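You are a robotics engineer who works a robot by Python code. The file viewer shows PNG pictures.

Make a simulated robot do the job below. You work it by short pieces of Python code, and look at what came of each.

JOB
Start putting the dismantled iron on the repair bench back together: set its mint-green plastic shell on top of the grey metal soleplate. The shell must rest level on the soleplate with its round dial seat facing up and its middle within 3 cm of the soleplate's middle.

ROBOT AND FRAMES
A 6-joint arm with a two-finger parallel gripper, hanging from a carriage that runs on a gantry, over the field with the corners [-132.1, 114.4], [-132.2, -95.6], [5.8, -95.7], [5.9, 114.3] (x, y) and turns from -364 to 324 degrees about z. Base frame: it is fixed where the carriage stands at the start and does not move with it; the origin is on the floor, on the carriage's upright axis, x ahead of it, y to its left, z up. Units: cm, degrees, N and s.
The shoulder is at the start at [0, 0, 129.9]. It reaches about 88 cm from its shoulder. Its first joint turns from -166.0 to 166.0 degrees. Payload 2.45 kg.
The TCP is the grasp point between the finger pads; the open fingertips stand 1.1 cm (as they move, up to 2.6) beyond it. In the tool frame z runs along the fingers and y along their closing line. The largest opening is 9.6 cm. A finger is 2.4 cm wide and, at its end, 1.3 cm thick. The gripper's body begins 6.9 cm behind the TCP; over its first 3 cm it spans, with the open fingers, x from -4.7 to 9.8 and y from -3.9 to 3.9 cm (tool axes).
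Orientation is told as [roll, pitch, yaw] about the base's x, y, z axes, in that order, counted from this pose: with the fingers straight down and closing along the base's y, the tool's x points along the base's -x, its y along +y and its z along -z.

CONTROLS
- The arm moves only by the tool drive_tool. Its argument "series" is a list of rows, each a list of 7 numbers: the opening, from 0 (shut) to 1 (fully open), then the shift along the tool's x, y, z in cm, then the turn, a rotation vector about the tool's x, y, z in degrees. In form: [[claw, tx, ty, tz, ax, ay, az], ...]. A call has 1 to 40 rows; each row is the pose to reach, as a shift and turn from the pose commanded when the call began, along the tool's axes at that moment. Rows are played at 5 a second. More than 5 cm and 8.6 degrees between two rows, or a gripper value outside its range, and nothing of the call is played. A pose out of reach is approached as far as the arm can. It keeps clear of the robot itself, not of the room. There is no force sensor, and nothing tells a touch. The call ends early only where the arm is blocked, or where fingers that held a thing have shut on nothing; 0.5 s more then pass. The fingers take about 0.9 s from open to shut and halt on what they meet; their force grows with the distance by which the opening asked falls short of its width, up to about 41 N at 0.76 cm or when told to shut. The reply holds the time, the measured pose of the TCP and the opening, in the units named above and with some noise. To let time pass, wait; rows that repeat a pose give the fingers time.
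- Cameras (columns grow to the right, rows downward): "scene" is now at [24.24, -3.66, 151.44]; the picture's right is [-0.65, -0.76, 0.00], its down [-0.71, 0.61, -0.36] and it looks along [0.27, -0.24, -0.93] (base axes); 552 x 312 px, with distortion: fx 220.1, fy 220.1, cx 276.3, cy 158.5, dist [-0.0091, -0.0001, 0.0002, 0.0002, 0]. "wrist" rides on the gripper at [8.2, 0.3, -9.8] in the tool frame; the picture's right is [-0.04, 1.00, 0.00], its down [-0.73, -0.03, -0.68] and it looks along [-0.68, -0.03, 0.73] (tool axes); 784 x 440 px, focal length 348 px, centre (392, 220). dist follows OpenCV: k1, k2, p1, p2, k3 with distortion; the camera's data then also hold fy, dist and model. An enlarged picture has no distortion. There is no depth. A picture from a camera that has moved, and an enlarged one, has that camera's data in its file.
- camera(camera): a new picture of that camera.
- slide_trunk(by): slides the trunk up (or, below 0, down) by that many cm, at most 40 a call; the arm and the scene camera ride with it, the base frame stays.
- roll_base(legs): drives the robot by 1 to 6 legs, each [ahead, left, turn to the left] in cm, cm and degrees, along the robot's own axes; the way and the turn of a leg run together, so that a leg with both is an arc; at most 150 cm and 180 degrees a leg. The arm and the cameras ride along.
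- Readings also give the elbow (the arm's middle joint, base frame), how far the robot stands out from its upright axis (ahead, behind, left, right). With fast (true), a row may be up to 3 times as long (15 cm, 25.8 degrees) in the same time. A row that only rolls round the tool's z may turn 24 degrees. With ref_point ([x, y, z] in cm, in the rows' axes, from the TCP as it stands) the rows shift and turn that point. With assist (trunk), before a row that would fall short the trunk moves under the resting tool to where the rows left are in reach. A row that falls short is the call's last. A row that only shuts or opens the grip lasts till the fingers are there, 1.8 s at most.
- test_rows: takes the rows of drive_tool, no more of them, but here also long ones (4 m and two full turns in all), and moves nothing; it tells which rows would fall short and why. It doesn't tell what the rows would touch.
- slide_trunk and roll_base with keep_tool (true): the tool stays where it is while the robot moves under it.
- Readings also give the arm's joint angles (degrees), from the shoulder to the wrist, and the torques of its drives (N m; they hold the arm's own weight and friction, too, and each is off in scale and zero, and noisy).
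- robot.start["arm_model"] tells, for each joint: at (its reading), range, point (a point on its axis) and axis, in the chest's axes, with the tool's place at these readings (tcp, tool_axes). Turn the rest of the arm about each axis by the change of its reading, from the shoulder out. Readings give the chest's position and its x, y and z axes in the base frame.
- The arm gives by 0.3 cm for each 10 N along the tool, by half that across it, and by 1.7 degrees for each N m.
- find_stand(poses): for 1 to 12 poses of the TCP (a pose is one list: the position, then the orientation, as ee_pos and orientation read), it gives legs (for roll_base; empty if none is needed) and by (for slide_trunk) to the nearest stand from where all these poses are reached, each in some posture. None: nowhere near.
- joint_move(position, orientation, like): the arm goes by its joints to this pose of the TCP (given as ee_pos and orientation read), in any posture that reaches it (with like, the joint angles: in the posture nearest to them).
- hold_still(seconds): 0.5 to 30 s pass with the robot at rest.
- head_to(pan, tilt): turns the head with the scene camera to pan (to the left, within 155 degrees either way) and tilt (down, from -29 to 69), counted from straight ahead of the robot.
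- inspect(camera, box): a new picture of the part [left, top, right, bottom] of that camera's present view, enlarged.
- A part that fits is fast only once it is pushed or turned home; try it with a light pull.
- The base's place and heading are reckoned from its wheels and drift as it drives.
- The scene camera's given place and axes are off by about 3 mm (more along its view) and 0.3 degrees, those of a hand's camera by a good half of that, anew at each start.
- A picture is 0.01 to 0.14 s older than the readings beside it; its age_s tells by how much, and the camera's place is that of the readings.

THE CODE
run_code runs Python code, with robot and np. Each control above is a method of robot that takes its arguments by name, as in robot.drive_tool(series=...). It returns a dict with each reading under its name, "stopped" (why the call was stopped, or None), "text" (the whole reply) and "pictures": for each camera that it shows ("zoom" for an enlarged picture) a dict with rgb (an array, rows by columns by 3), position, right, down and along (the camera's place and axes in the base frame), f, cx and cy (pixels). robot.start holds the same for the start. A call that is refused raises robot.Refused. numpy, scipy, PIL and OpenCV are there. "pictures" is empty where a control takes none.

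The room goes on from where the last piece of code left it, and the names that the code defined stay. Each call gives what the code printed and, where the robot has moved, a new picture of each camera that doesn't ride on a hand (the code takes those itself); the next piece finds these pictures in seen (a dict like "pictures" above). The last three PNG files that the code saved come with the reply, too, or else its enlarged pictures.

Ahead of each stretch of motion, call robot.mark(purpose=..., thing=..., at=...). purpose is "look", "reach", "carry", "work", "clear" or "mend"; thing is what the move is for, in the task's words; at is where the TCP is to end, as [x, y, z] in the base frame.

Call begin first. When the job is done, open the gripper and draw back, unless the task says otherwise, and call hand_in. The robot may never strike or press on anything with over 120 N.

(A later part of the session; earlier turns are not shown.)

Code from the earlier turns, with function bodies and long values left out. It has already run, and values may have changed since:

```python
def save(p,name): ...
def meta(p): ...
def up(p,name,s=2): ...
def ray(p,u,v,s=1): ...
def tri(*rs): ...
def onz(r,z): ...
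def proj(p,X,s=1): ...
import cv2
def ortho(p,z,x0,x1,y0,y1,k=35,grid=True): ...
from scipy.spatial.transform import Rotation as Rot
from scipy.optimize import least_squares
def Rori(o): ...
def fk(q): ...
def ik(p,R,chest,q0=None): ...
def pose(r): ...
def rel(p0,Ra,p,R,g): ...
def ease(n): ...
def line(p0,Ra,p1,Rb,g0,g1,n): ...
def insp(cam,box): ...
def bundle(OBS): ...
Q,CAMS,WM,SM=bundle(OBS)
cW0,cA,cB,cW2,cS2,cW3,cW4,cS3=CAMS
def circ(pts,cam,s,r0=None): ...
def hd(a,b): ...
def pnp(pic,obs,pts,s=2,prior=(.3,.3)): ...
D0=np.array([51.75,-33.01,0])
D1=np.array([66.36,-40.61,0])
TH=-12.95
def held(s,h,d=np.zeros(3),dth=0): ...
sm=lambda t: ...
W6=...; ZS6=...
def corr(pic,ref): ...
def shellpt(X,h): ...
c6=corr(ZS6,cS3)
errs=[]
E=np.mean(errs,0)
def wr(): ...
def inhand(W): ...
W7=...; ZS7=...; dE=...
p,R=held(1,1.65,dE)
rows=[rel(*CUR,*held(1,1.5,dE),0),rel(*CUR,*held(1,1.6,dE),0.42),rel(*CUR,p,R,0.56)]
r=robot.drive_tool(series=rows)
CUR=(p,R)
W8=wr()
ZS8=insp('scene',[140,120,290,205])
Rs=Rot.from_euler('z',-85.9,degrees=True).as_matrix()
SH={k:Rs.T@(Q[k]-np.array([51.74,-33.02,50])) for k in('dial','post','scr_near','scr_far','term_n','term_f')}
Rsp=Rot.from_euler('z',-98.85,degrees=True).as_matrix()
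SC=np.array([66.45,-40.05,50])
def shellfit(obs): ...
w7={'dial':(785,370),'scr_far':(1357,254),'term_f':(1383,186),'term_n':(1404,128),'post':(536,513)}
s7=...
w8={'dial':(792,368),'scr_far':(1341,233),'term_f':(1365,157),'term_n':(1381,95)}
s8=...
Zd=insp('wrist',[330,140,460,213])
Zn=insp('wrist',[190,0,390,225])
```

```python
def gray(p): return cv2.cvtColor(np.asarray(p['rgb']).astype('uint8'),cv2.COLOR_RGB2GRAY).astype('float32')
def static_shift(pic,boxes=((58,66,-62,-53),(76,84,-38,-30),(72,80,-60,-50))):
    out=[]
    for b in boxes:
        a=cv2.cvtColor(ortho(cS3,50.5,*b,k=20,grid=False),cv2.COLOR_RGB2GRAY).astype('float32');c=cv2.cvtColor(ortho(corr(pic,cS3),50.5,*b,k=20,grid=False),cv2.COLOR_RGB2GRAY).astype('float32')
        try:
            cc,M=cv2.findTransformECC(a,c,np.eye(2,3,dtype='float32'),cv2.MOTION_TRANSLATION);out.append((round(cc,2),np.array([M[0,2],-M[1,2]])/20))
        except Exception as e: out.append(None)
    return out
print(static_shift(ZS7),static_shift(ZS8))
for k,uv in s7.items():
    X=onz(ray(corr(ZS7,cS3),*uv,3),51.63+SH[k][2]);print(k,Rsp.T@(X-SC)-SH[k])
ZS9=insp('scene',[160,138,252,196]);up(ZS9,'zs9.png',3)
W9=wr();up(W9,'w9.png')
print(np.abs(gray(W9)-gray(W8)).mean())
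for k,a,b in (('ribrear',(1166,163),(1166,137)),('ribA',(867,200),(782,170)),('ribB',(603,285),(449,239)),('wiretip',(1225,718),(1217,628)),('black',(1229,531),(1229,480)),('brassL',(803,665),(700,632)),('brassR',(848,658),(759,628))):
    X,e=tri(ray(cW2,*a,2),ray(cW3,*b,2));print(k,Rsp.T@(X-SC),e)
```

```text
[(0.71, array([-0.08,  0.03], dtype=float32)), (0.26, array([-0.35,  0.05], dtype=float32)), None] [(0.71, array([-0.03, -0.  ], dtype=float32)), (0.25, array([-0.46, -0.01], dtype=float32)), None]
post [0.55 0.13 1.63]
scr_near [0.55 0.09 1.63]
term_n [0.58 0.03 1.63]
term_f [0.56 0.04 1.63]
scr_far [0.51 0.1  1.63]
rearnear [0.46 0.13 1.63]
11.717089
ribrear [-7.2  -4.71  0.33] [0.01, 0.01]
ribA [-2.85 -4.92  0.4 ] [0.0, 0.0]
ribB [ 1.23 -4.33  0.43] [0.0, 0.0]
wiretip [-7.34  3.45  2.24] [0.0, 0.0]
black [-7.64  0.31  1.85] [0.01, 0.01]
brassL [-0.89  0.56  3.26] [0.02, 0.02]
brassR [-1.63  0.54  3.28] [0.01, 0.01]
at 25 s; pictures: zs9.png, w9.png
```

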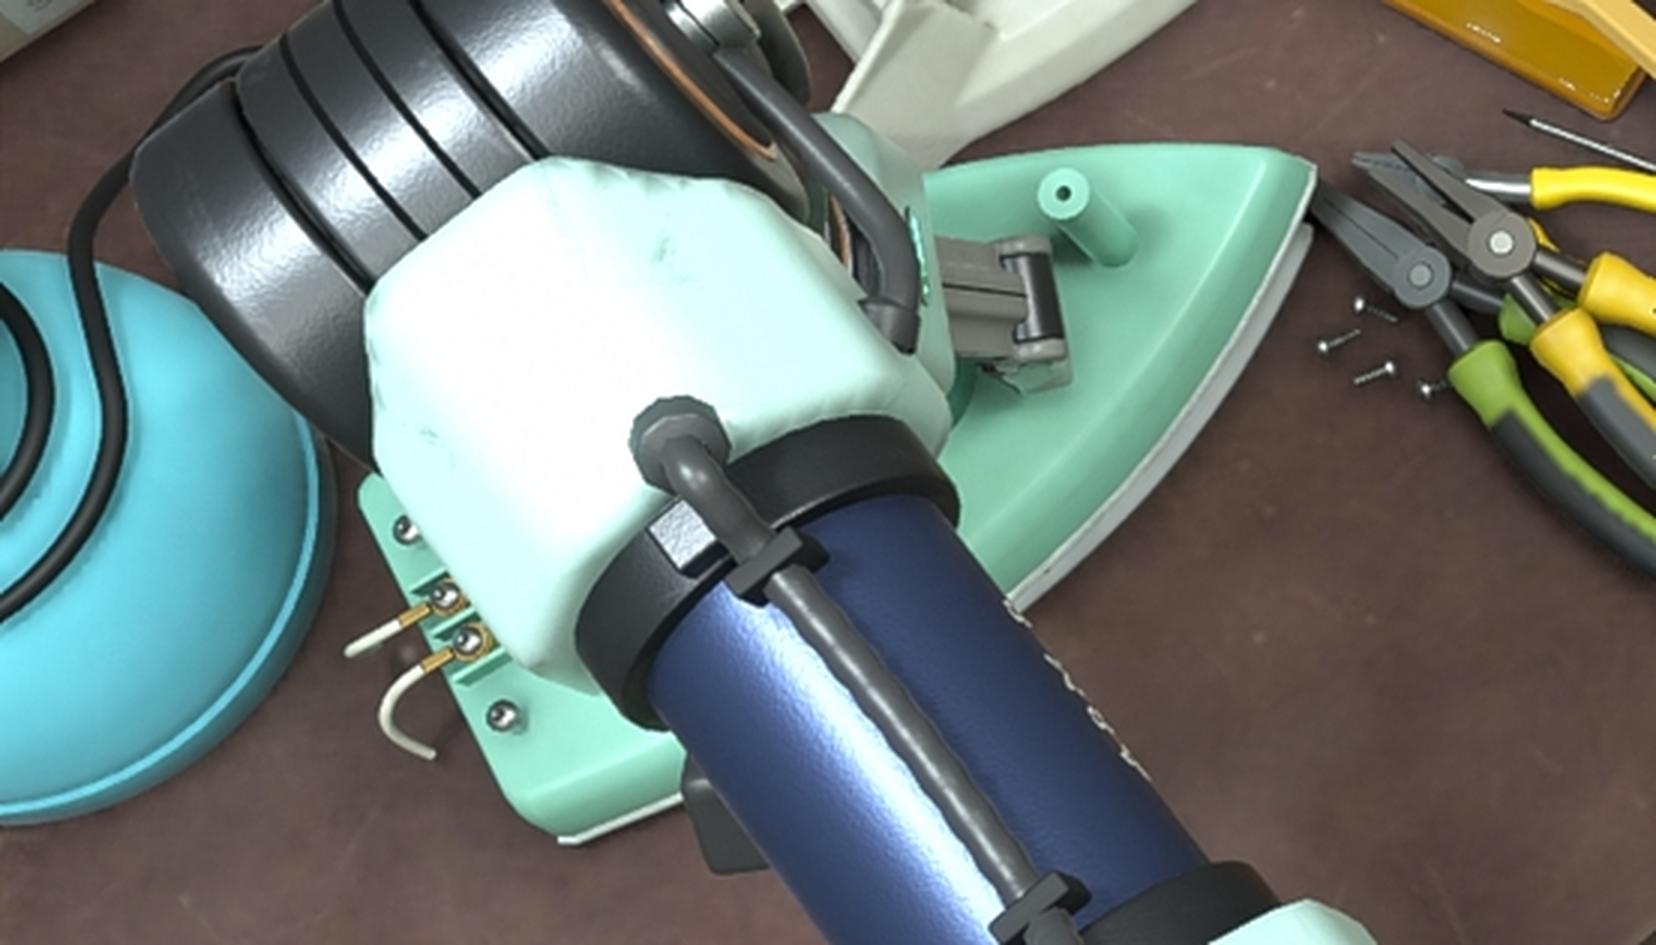

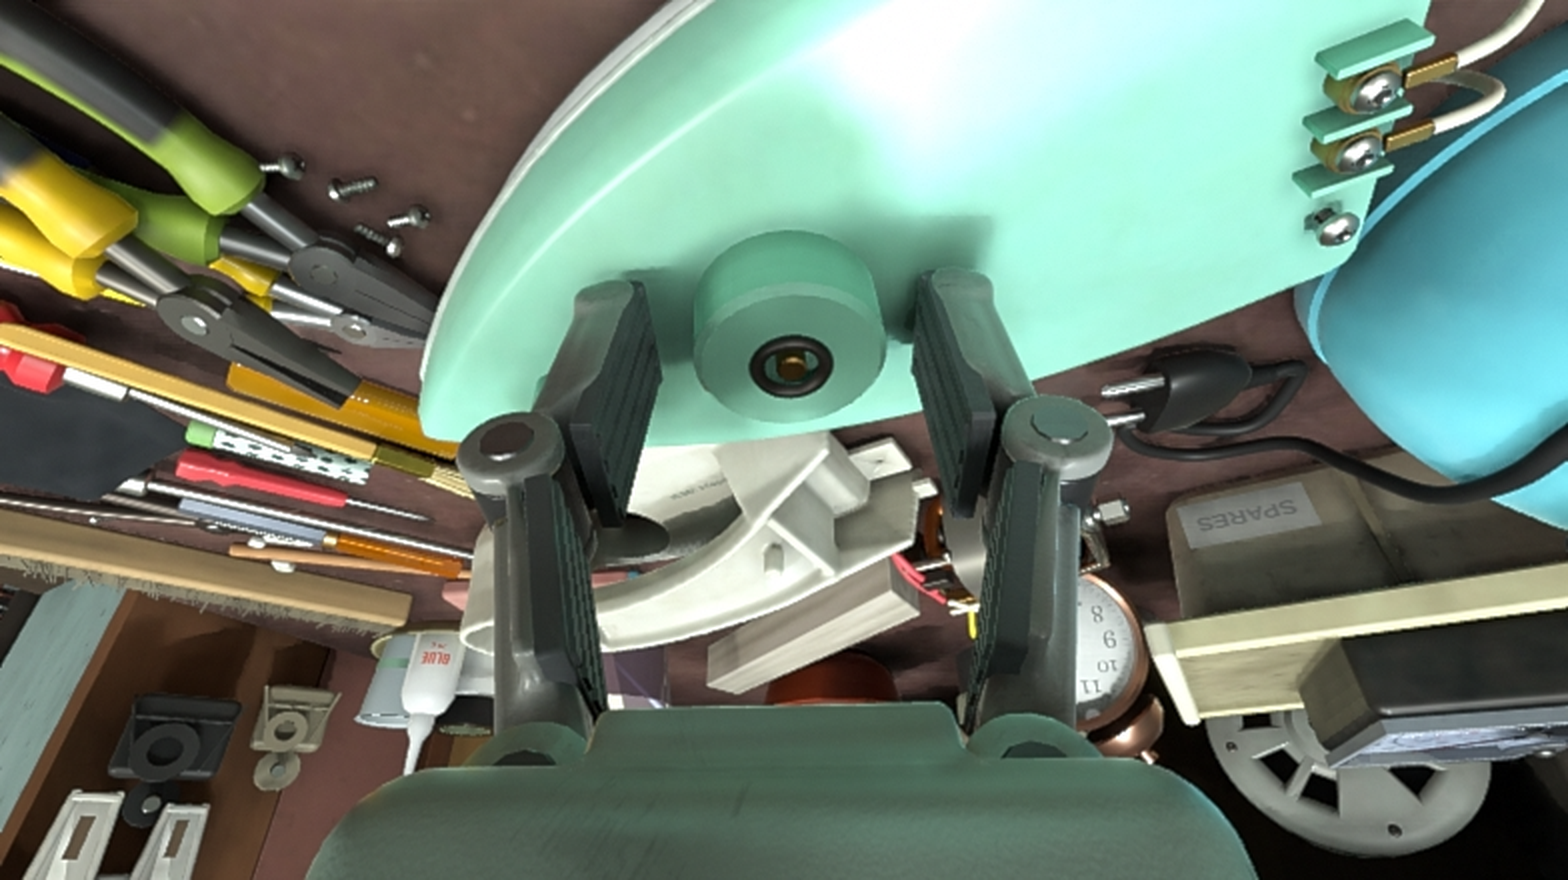

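```python
robot.mark(purpose='mend',thing='mint-green plastic shell',at=(CUR[0]+[0,0,.5]).tolist())
p=CUR[0]+[0,0,.5]
r=robot.drive_tool(series=[[0,0,0,0,0,0,0],rel(*CUR,CUR[0]+[0,0,.25],CUR[1],0),rel(*CUR,p,CUR[1],0)]);CUR=(p,CUR[1]);print(r['text']);r10=r
W10=wr();print(inhand(W10));up(W10,'w10.png');ZS10=insp('scene',[160,138,252,196]);up(ZS10,'zs10.png',3)
```

```text
time: 26.4
ee_pos: [65.89, -40.18, 57.21]
orientation: [0.0, -15.1, -28.8]
gripper_width: 3.47
joint angles: [0.4, 38.5, 0.0, 54.8, -7.2, -80.0, 28.8]
joint torques: [0.01, 21.57, 0.14, 7.33, -0.11, 0.38, -0.11]
elbow: [30.31, -37.41, 80.42]
joints allow a turn about the tool's z of: [140.0, -200.0]
trunk travel left (down, up): [-9.3, 50.9]
robot x, y, heading: [5.28, -37.0, -0.0]
stands out: [63.5, 9.4, 9.4, 12.9]
chest position: [5.44, -37.08, 105.96]
chest axes: [[1.0, -0.0007, -0.0001], [0.0007, 1.0, 0.0], [0.0001, 0.0, 1.0]]
head pan, tilt: [-40.8, 68.8]
[(0, -1), (-10, -13), (-5, 4)]
at 26 s; pictures: scene, w10.png, zs10.png
```

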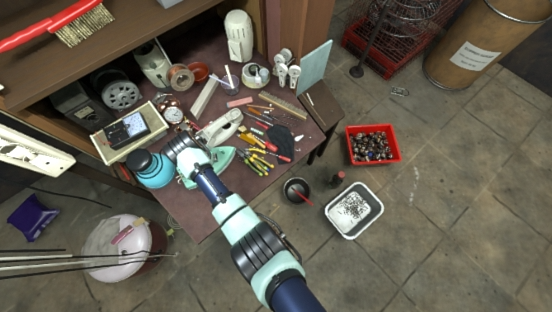

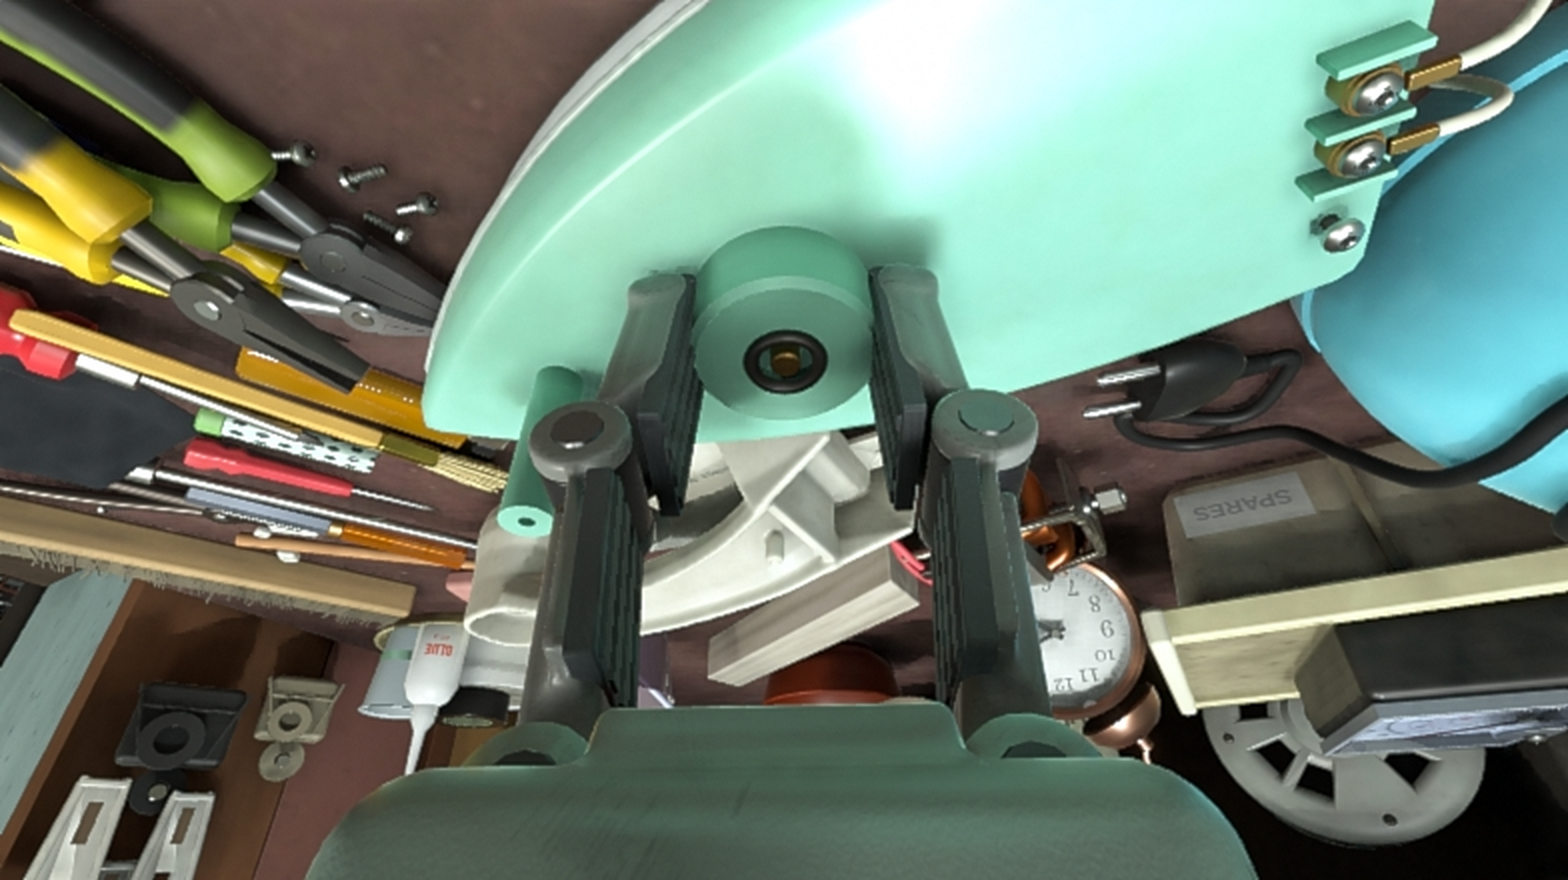

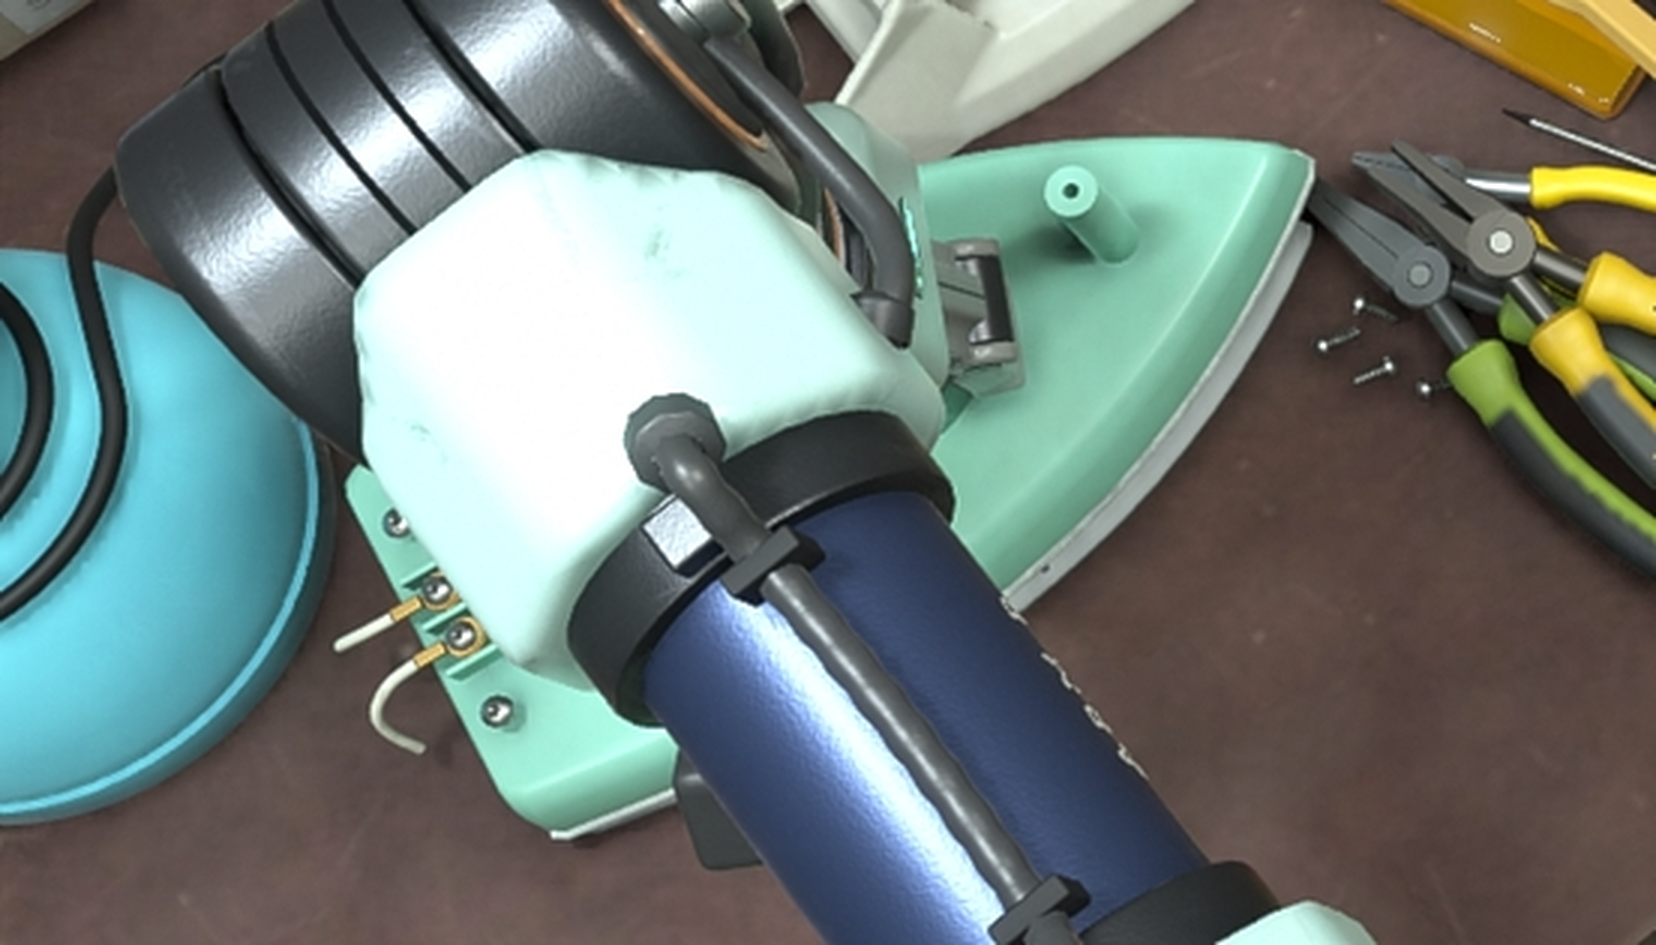

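```python
w10={'dial':(786,362),'scr_far':(1346,236),'term_f':(1368,160),'term_n':(1386,97),'post':(526,521)}
s10={'post':(1071,190),'scr_near':(496,710),'term_n':(460,635),'term_f':(436,590),'scr_far':(397,522),'rearnear':(553,838)}
x10=shellfit([(W10,2,w10),(corr(ZS10,cS3),3,s10)])
a=shellfit([(W10,2,w7)]);b=shellfit([(W10,2,w10)])
def T_of(x):
    T=np.eye(4);T[:3,:3]=Rsp@Rot.from_euler('xyz',x[3:],degrees=True).as_matrix();T[:3,3]=SC+Rsp@np.array(x[:3]);return T
def x_of(T): return np.r_[Rsp.T@(T[:3,3]-SC),Rot.from_matrix(Rsp.T@T[:3,:3]).as_euler('xyz',degrees=True)]
Tn=T_of(b)@np.linalg.inv(T_of(a))@T_of([.56,.05,2.15,0,0,0]);print(x_of(Tn))
for k,uv in s10.items():
    X=(Tn@np.r_[SH[k],1])[:3];print(k,Rsp.T@(onz(ray(corr(ZS10,cS3),*uv,3),X[2])-X))
print(static_shift(ZS10,((59,66,-56,-52),)))
```

```text
pos [0.64 0.15 2.28] rpy [ 6.53 -3.41  0.42] rms 4.85
pos [ 0.41 -0.22  2.26] rpy [-0.57  0.16  0.24] rms 0.86
pos [ 0.56 -0.17  2.36] rpy [ 4.58 -4.12 -0.77] rms 0.45
[ 0.71  0.1   2.29  5.17 -4.26 -1.03]
post [0.09 0.01 0.  ]
scr_near [ 0.1  -0.12  0.  ]
term_n [ 0.09 -0.15  0.  ]
term_f [ 0.05 -0.15  0.  ]
scr_far [ 0.02 -0.11  0.  ]
rearnear [ 0.06 -0.06  0.  ]
[(0.98, array([-0.01,  0.  ], dtype=float32))]
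at 26 s; pictures: none, as the robot has not moved
```

```python
def TT(p,R): T=np.eye(4);T[:3,:3]=R;T[:3,3]=p;return T
GRIP=np.linalg.inv(T_of([.75,.07,2.29,5.17,-4.26,-.7]))@TT(*CUR)
def tool_for(x): T=T_of(x)@GRIP;return T[:3,3],T[:3,:3]
xa=np.array([.75,.07,2.29,5.17,-4.26,-.7]);xb=np.array([.92,.55,1.56,0,0,0])
rows=[]
for i in range(1,7):
    t=i/6;x=xa+(xb-xa)*sm(t/.7);x[2]=xa[2]+(xb[2]-xa[2])*sm((t-.2)/.8);rows.append(rel(*CUR,*tool_for(x),0))
robot.mark(purpose='mend',thing='mint-green plastic shell',at=tool_for(xb)[0].tolist())
r=robot.drive_tool(series=rows);CUR=tool_for(xb);print(r['text'],CUR[0])
W11=wr();print(inhand(W11));up(W11,'w11.png');ZS11=insp('scene',[160,138,252,196]);up(ZS11,'zs11.png',3)
for k in s10: print(k,proj(corr(ZS11,cS3),(T_of(xb)@np.r_[SH[k],1])[:3],3))
```

```text
time: 28.0
ee_pos: [66.97, -41.01, 56.55]
orientation: [2.2, -8.7, -28.6]
gripper_width: 3.57
joint angles: [2.9, 46.1, 0.0, 40.3, -1.8, -77.6, 25.8]
joint torques: [-0.22, 20.99, 0.29, 7.01, -0.02, 0.18, -0.11]
elbow: [33.46, -38.62, 84.11]
joints allow a turn about the tool's z of: [140.0, -190.0]
trunk travel left (down, up): [-9.3, 50.9]
robot x, y, heading: [5.28, -37.0, -0.0]
stands out: [65.1, 9.4, 9.4, 12.9]
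chest position: [5.46, -37.09, 105.96]
chest axes: [[1.0, -0.0007, 0.0001], [0.0007, 1.0, 0.0], [-0.0001, 0.0, 1.0]]
head pan, tilt: [-40.8, 68.8] [ 66.92 -41.1   56.52]
[(-1, 2), (-12, -4), (-8, 4)]
post [1085.59  158.9 ]
scr_near [492.71 675.76]
term_n [459.16 601.21]
term_f [438.14 557.12]
scr_far [403.23 493.43]
rearnear [545.48 816.86]
at 28 s; pictures: scene, w11.png, zs11.png
```

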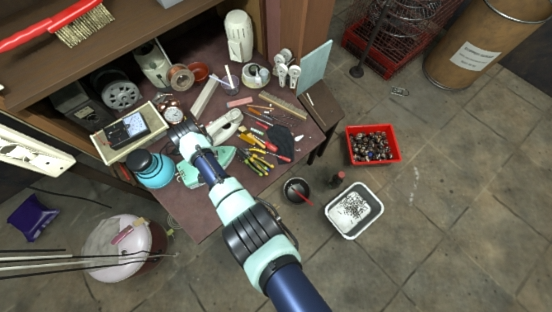

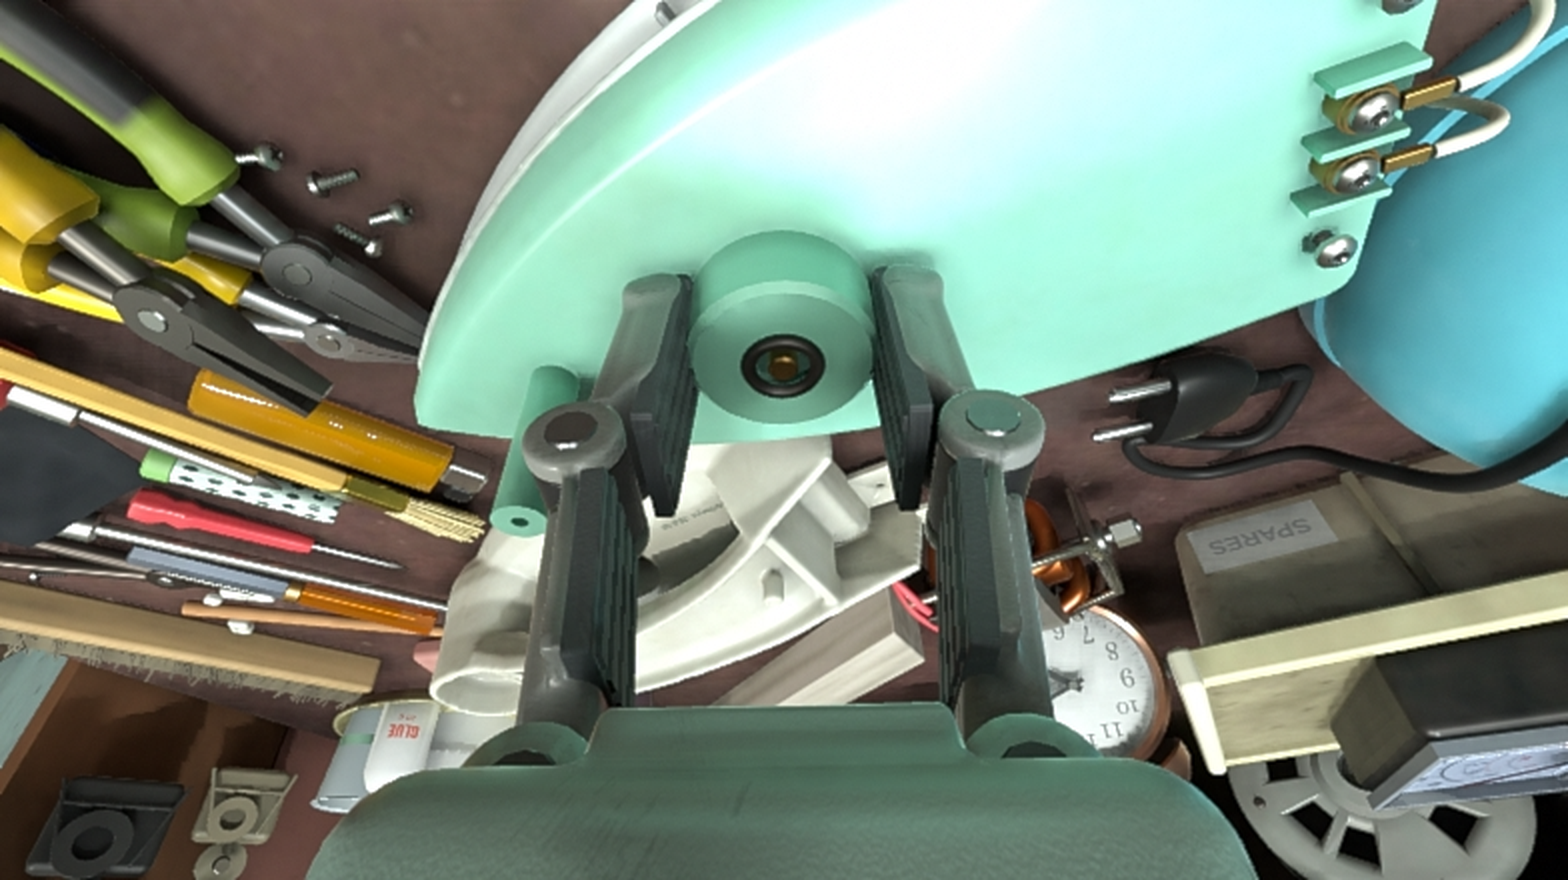

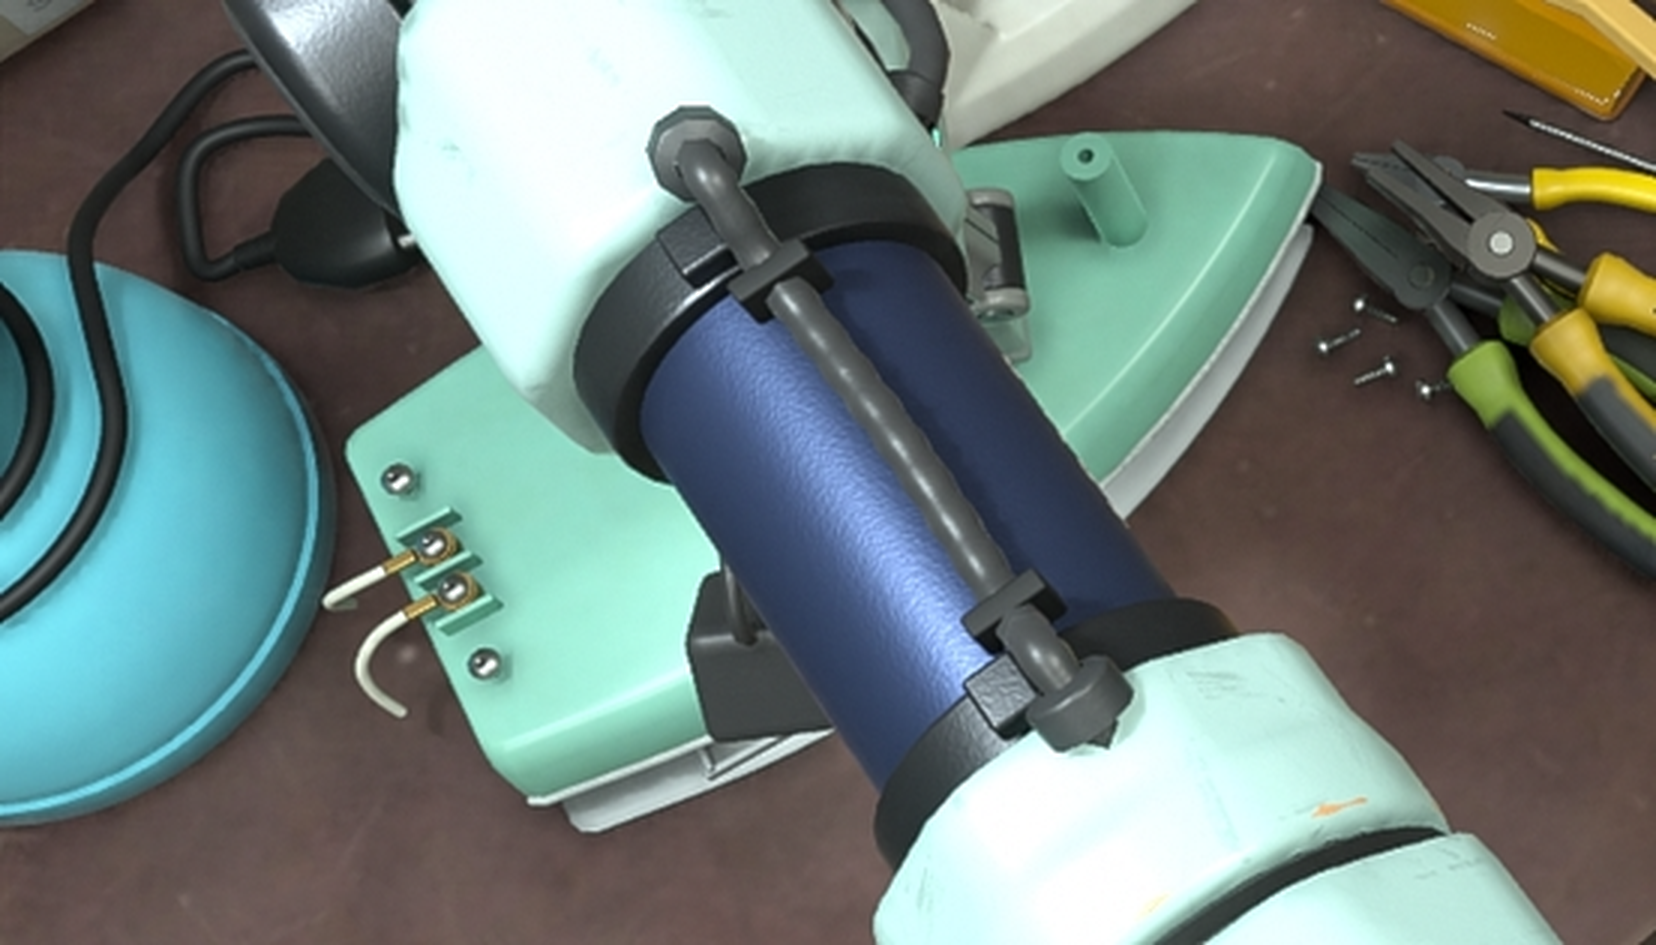

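```python
w11={'dial':(783,366),'scr_far':(1339,252),'term_f':(1362,178),'term_n':(1381,116),'post':(519,521)}
s11={'post':(1086,156),'scr_near':(484,662),'term_n':(453,589),'term_f':(432,544),'scr_far':(397,479),'rearnear':(530,803)}
x11=shellfit([(W11,2,w11),(corr(ZS11,cS3),3,s11)])
a=shellfit([(W11,2,w10)]);b=shellfit([(W11,2,w11)])
Tn=T_of(b)@np.linalg.inv(T_of(a))@T_of(xb);print(x_of(Tn))
for k,uv in s11.items():
    X=(Tn@np.r_[SH[k],1])[:3];print(k,Rsp.T@(onz(ray(corr(ZS11,cS3),*uv,3),X[2])-X))
print(Rsp.T@(onz(ray(corr(ZS11,cS3),1312,229,3),50.32)-SC),Rsp.T@(onz(ray(corr(ZS11,cS3),585,831,3),50.2)-SC),Rsp.T@(onz(ray(cS3,566,545,3),50.2)-SC))
```

```text
pos [0.84 0.67 1.56] rpy [-0.2   0.93 -0.59] rms 2.4
pos [0.75 0.52 1.56] rpy [-0.63 -0.02 -0.01] rms 0.44
pos [0.8  0.57 1.62] rpy [-0.39  0.24 -1.21] rms 0.43
[ 0.98  0.59  1.61  0.24  0.26 -1.2 ]
post [-0.05  0.14  0.  ]
scr_near [-0.04  0.08  0.  ]
term_n [-0.05  0.02  0.  ]
term_f [-0.06  0.04  0.  ]
scr_far [-0.09  0.06  0.  ]
rearnear [-0.11  0.14  0.  ]
[10.23 -0.07  0.32] [-10.14  -4.29   0.2 ] [-10.15  -4.33   0.2 ]
at 28 s; pictures: none, as the robot has not moved
```

```python
xc=np.array([.90,.43,1.58,0,0,0]);T=tool_for(xc)
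robot.mark(purpose='clear',thing='mint-green plastic shell',at=T[0].tolist())
r=robot.drive_tool(series=[rel(*CUR,*T,0),rel(*CUR,*T,.33),rel(*CUR,*T,.42),rel(*CUR,*T,.56)]);CUR=T;print(r['text'])
W12=wr();up(W12,'w12.png');ZS12=insp('scene',[160,138,252,196]);up(ZS12,'zs12.png',3)
```

```text
time: 29.5
ee_pos: [66.74, -40.84, 56.6]
orientation: [2.2, -8.7, -28.6]
gripper_width: 5.36
joint angles: [2.8, 45.6, 0.0, 41.2, -1.9, -78.0, 25.9]
joint torques: [0.08, 21.59, 0.2, 6.9, -0.03, 0.23, -0.15]
elbow: [33.31, -38.34, 83.81]
joints allow a turn about the tool's z of: [140.0, -190.0]
trunk travel left (down, up): [-9.3, 50.9]
robot x, y, heading: [5.28, -37.0, -0.0]
stands out: [64.9, 9.4, 9.4, 12.9]
chest position: [5.45, -37.08, 105.96]
chest axes: [[1.0, -0.0007, 0.0], [0.0007, 1.0, 0.0], [0.0, 0.0, 1.0]]
head pan, tilt: [-40.8, 68.8]
at 30 s; pictures: scene, w12.png, zs12.png
```

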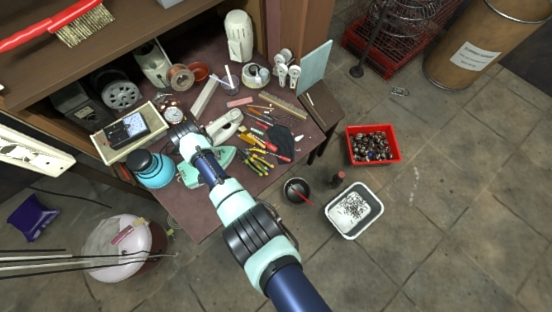

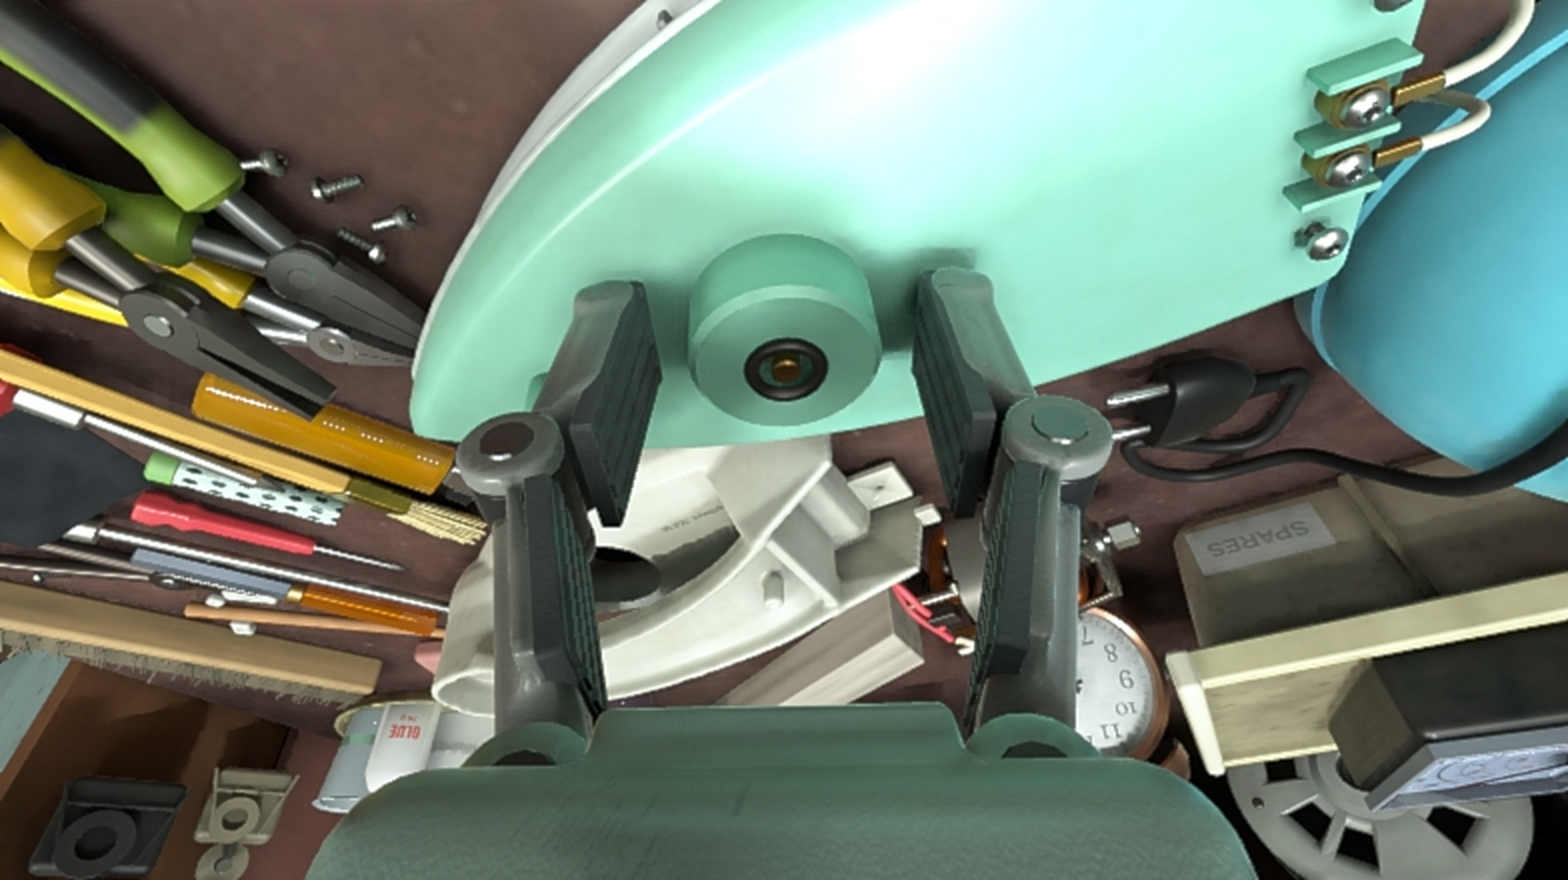

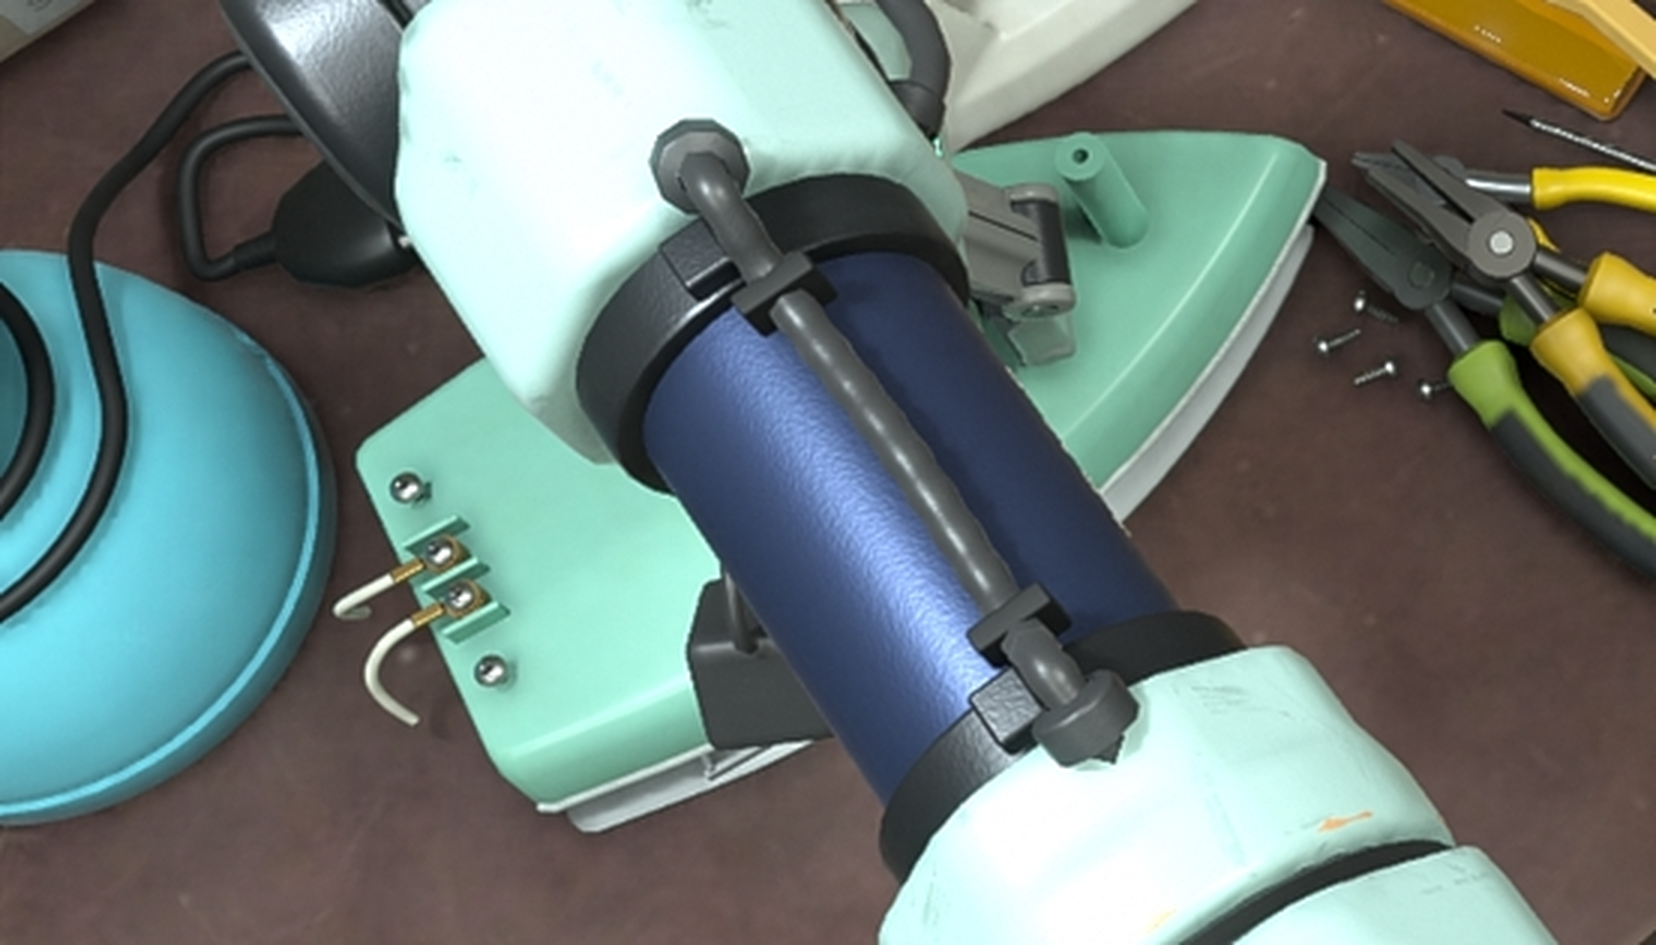

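```python
w12={'dial':(787,370),'scr_far':(1331,245),'term_f':(1355,172),'term_n':(1373,111)}
s12={'post':(1080,156),'scr_near':(490,669),'term_n':(460,597),'term_f':(439,552),'scr_far':(405,487),'rearnear':(539,809)}
x12=shellfit([(W12,2,w12),(corr(ZS12,cS3),3,s12)])
b=shellfit([(W12,2,w12)])
pT,RT=pose(r)
for x in (x12,b):
  Ti=np.linalg.inv(T_of(x))
  print([ (Ti@np.r_[pT+RT@np.array([tx,ty,2.33]),1])[:3] for tx in(1.25,-1.1) for ty in(-2.8,-3.8)])
Zf=insp('wrist',[250,110,380,200]);up(Zf,'zf.png')
ZS13=insp('scene',[160,138,252,196]);up(ZS13,'zs13.png',3)
```

```text
pos [0.89 0.6  1.56] rpy [-1.   -0.37 -0.27] rms 2.8
pos [0.83 0.52 1.65] rpy [-1.51 -1.32 -0.99] rms 0.59
[array([ 2.12, -1.96,  2.4 ]), array([ 3.07, -2.29,  2.35]), array([2.9 , 0.22, 2.79]), array([ 3.84, -0.1 ,  2.74])]
[array([ 2.25, -1.87,  2.26]), array([ 3.19, -2.18,  2.19]), array([3.  , 0.32, 2.65]), array([3.95, 0.01, 2.59])]
at 30 s; pictures: zf.png, zs13.png
```

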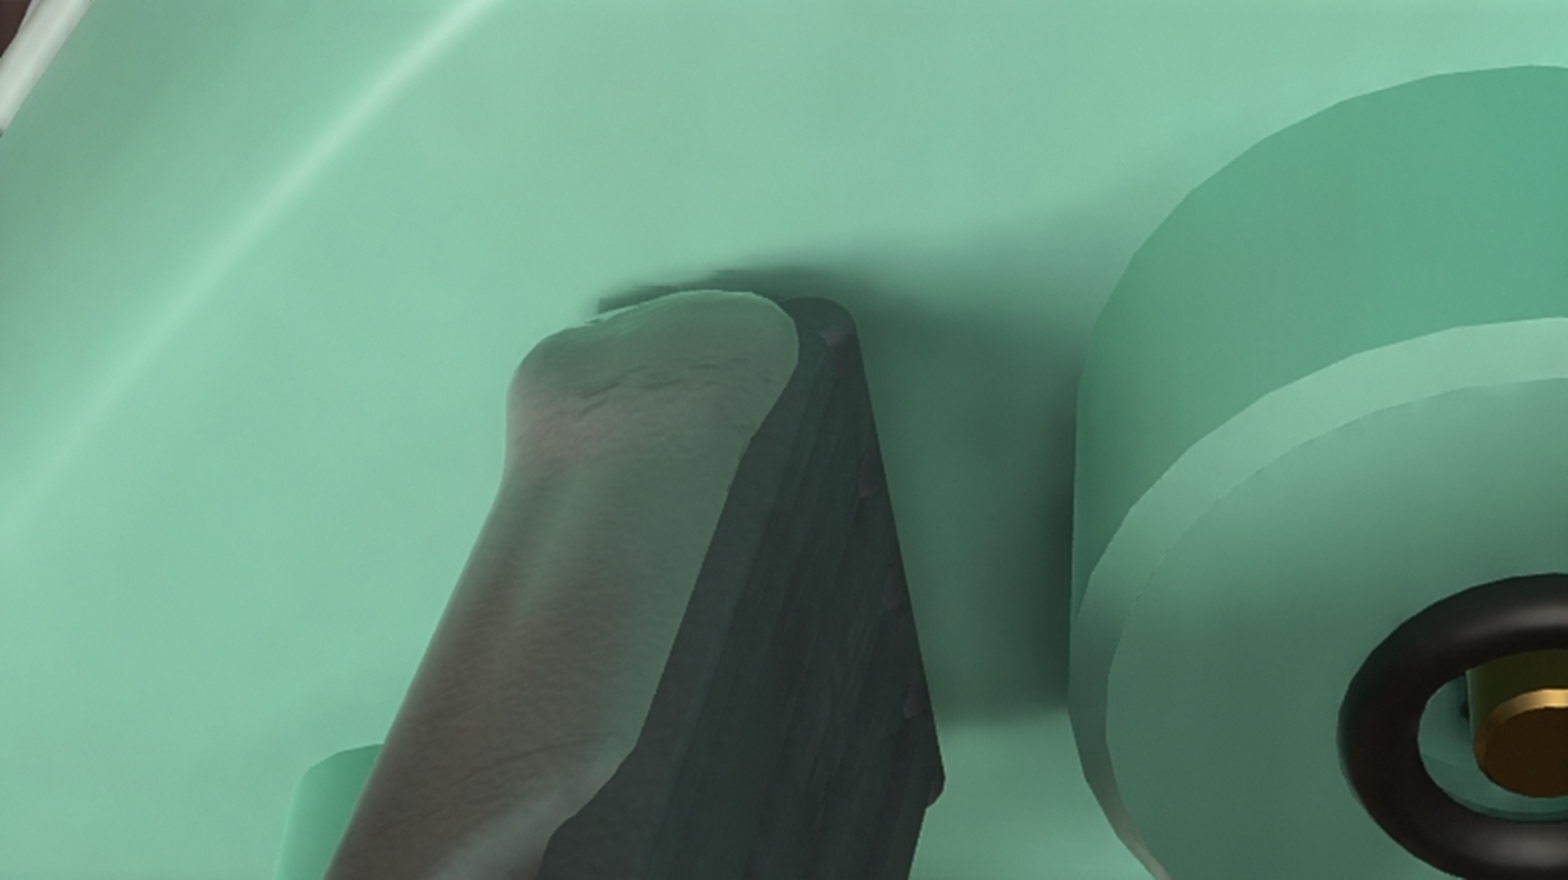

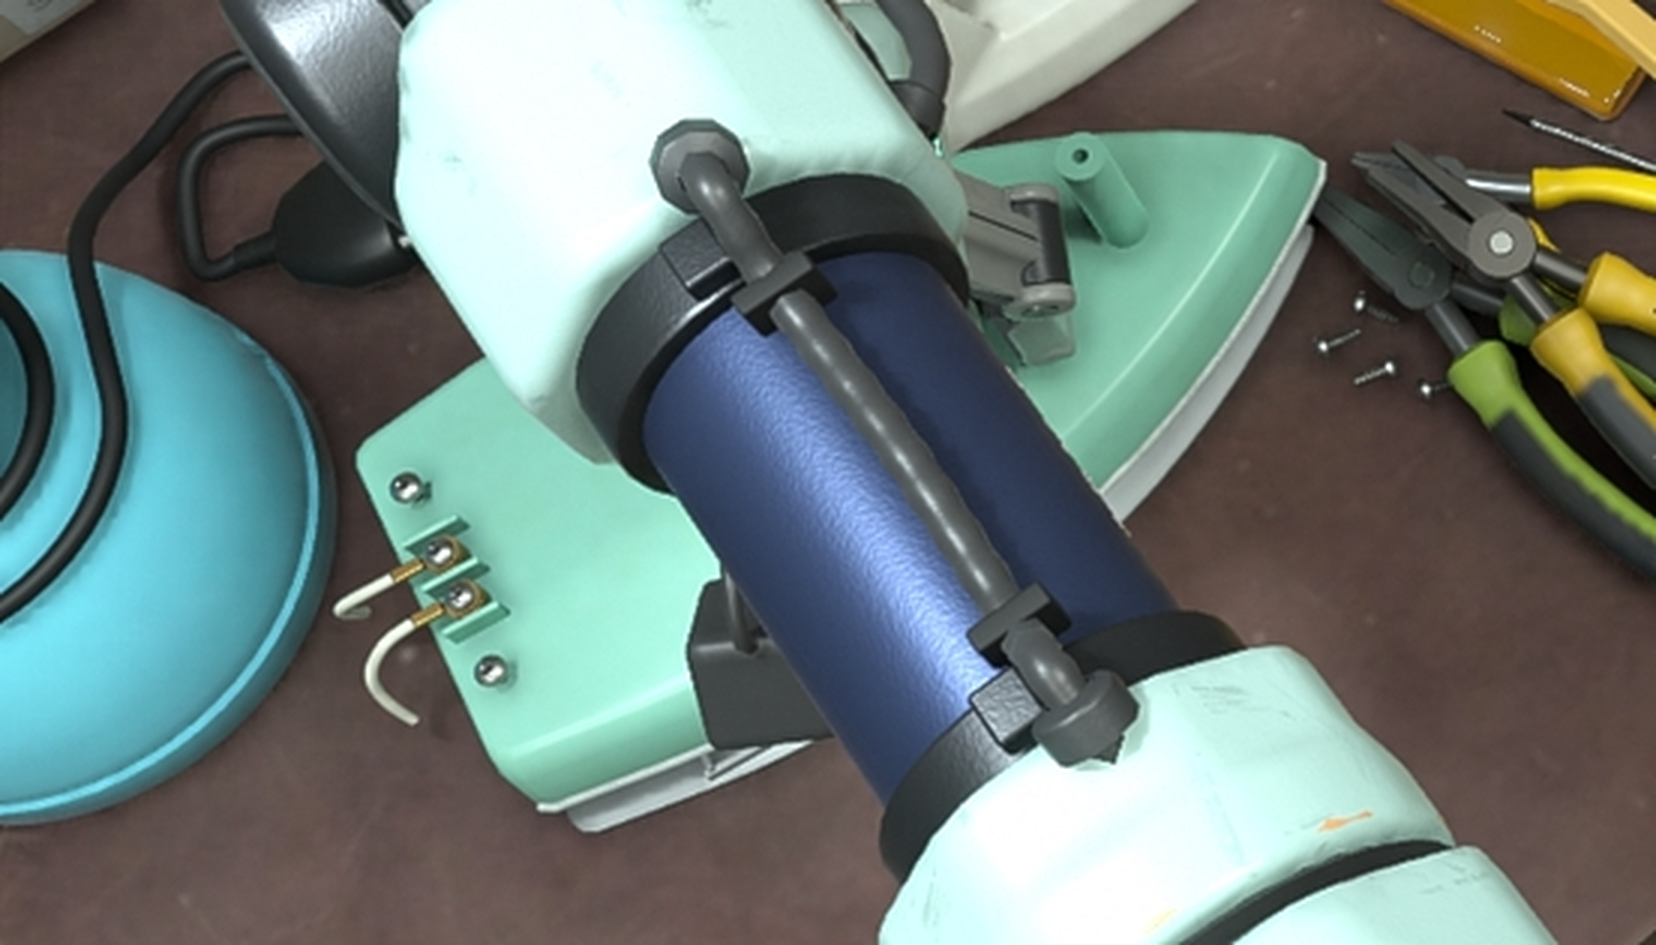

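```python
p=CUR[0]+[0,0,1.0]
robot.mark(purpose='clear',thing='mint-green plastic shell',at=p.tolist())
r=robot.drive_tool(series=line(*CUR,p,CUR[1],.56,.56,4));CUR=(p,CUR[1]);print(r['text'])
W14=wr();up(W14,'w14.png');ZS14=insp('scene',[160,138,252,196]);up(ZS14,'zs14.png',3)
```

```text
time: 30.6
ee_pos: [66.71, -40.83, 57.57]
orientation: [2.2, -8.7, -28.6]
gripper_width: 5.36
joint angles: [2.8, 45.1, 0.0, 44.0, -1.8, -80.2, 25.8]
joint torques: [-0.2, 22.17, 0.2, 6.87, -0.04, 0.26, -0.1]
elbow: [33.16, -38.58, 83.53]
joints allow a turn about the tool's z of: [140.0, -190.0]
trunk travel left (down, up): [-9.3, 50.9]
robot x, y, heading: [5.28, -37.0, -0.0]
stands out: [64.9, 9.4, 9.4, 12.9]
chest position: [5.45, -37.08, 105.96]
chest axes: [[1.0, -0.0007, 0.0], [0.0007, 1.0, 0.0], [0.0, 0.0, 1.0]]
head pan, tilt: [-40.8, 68.8]
at 31 s; pictures: scene, w14.png, zs14.png
```

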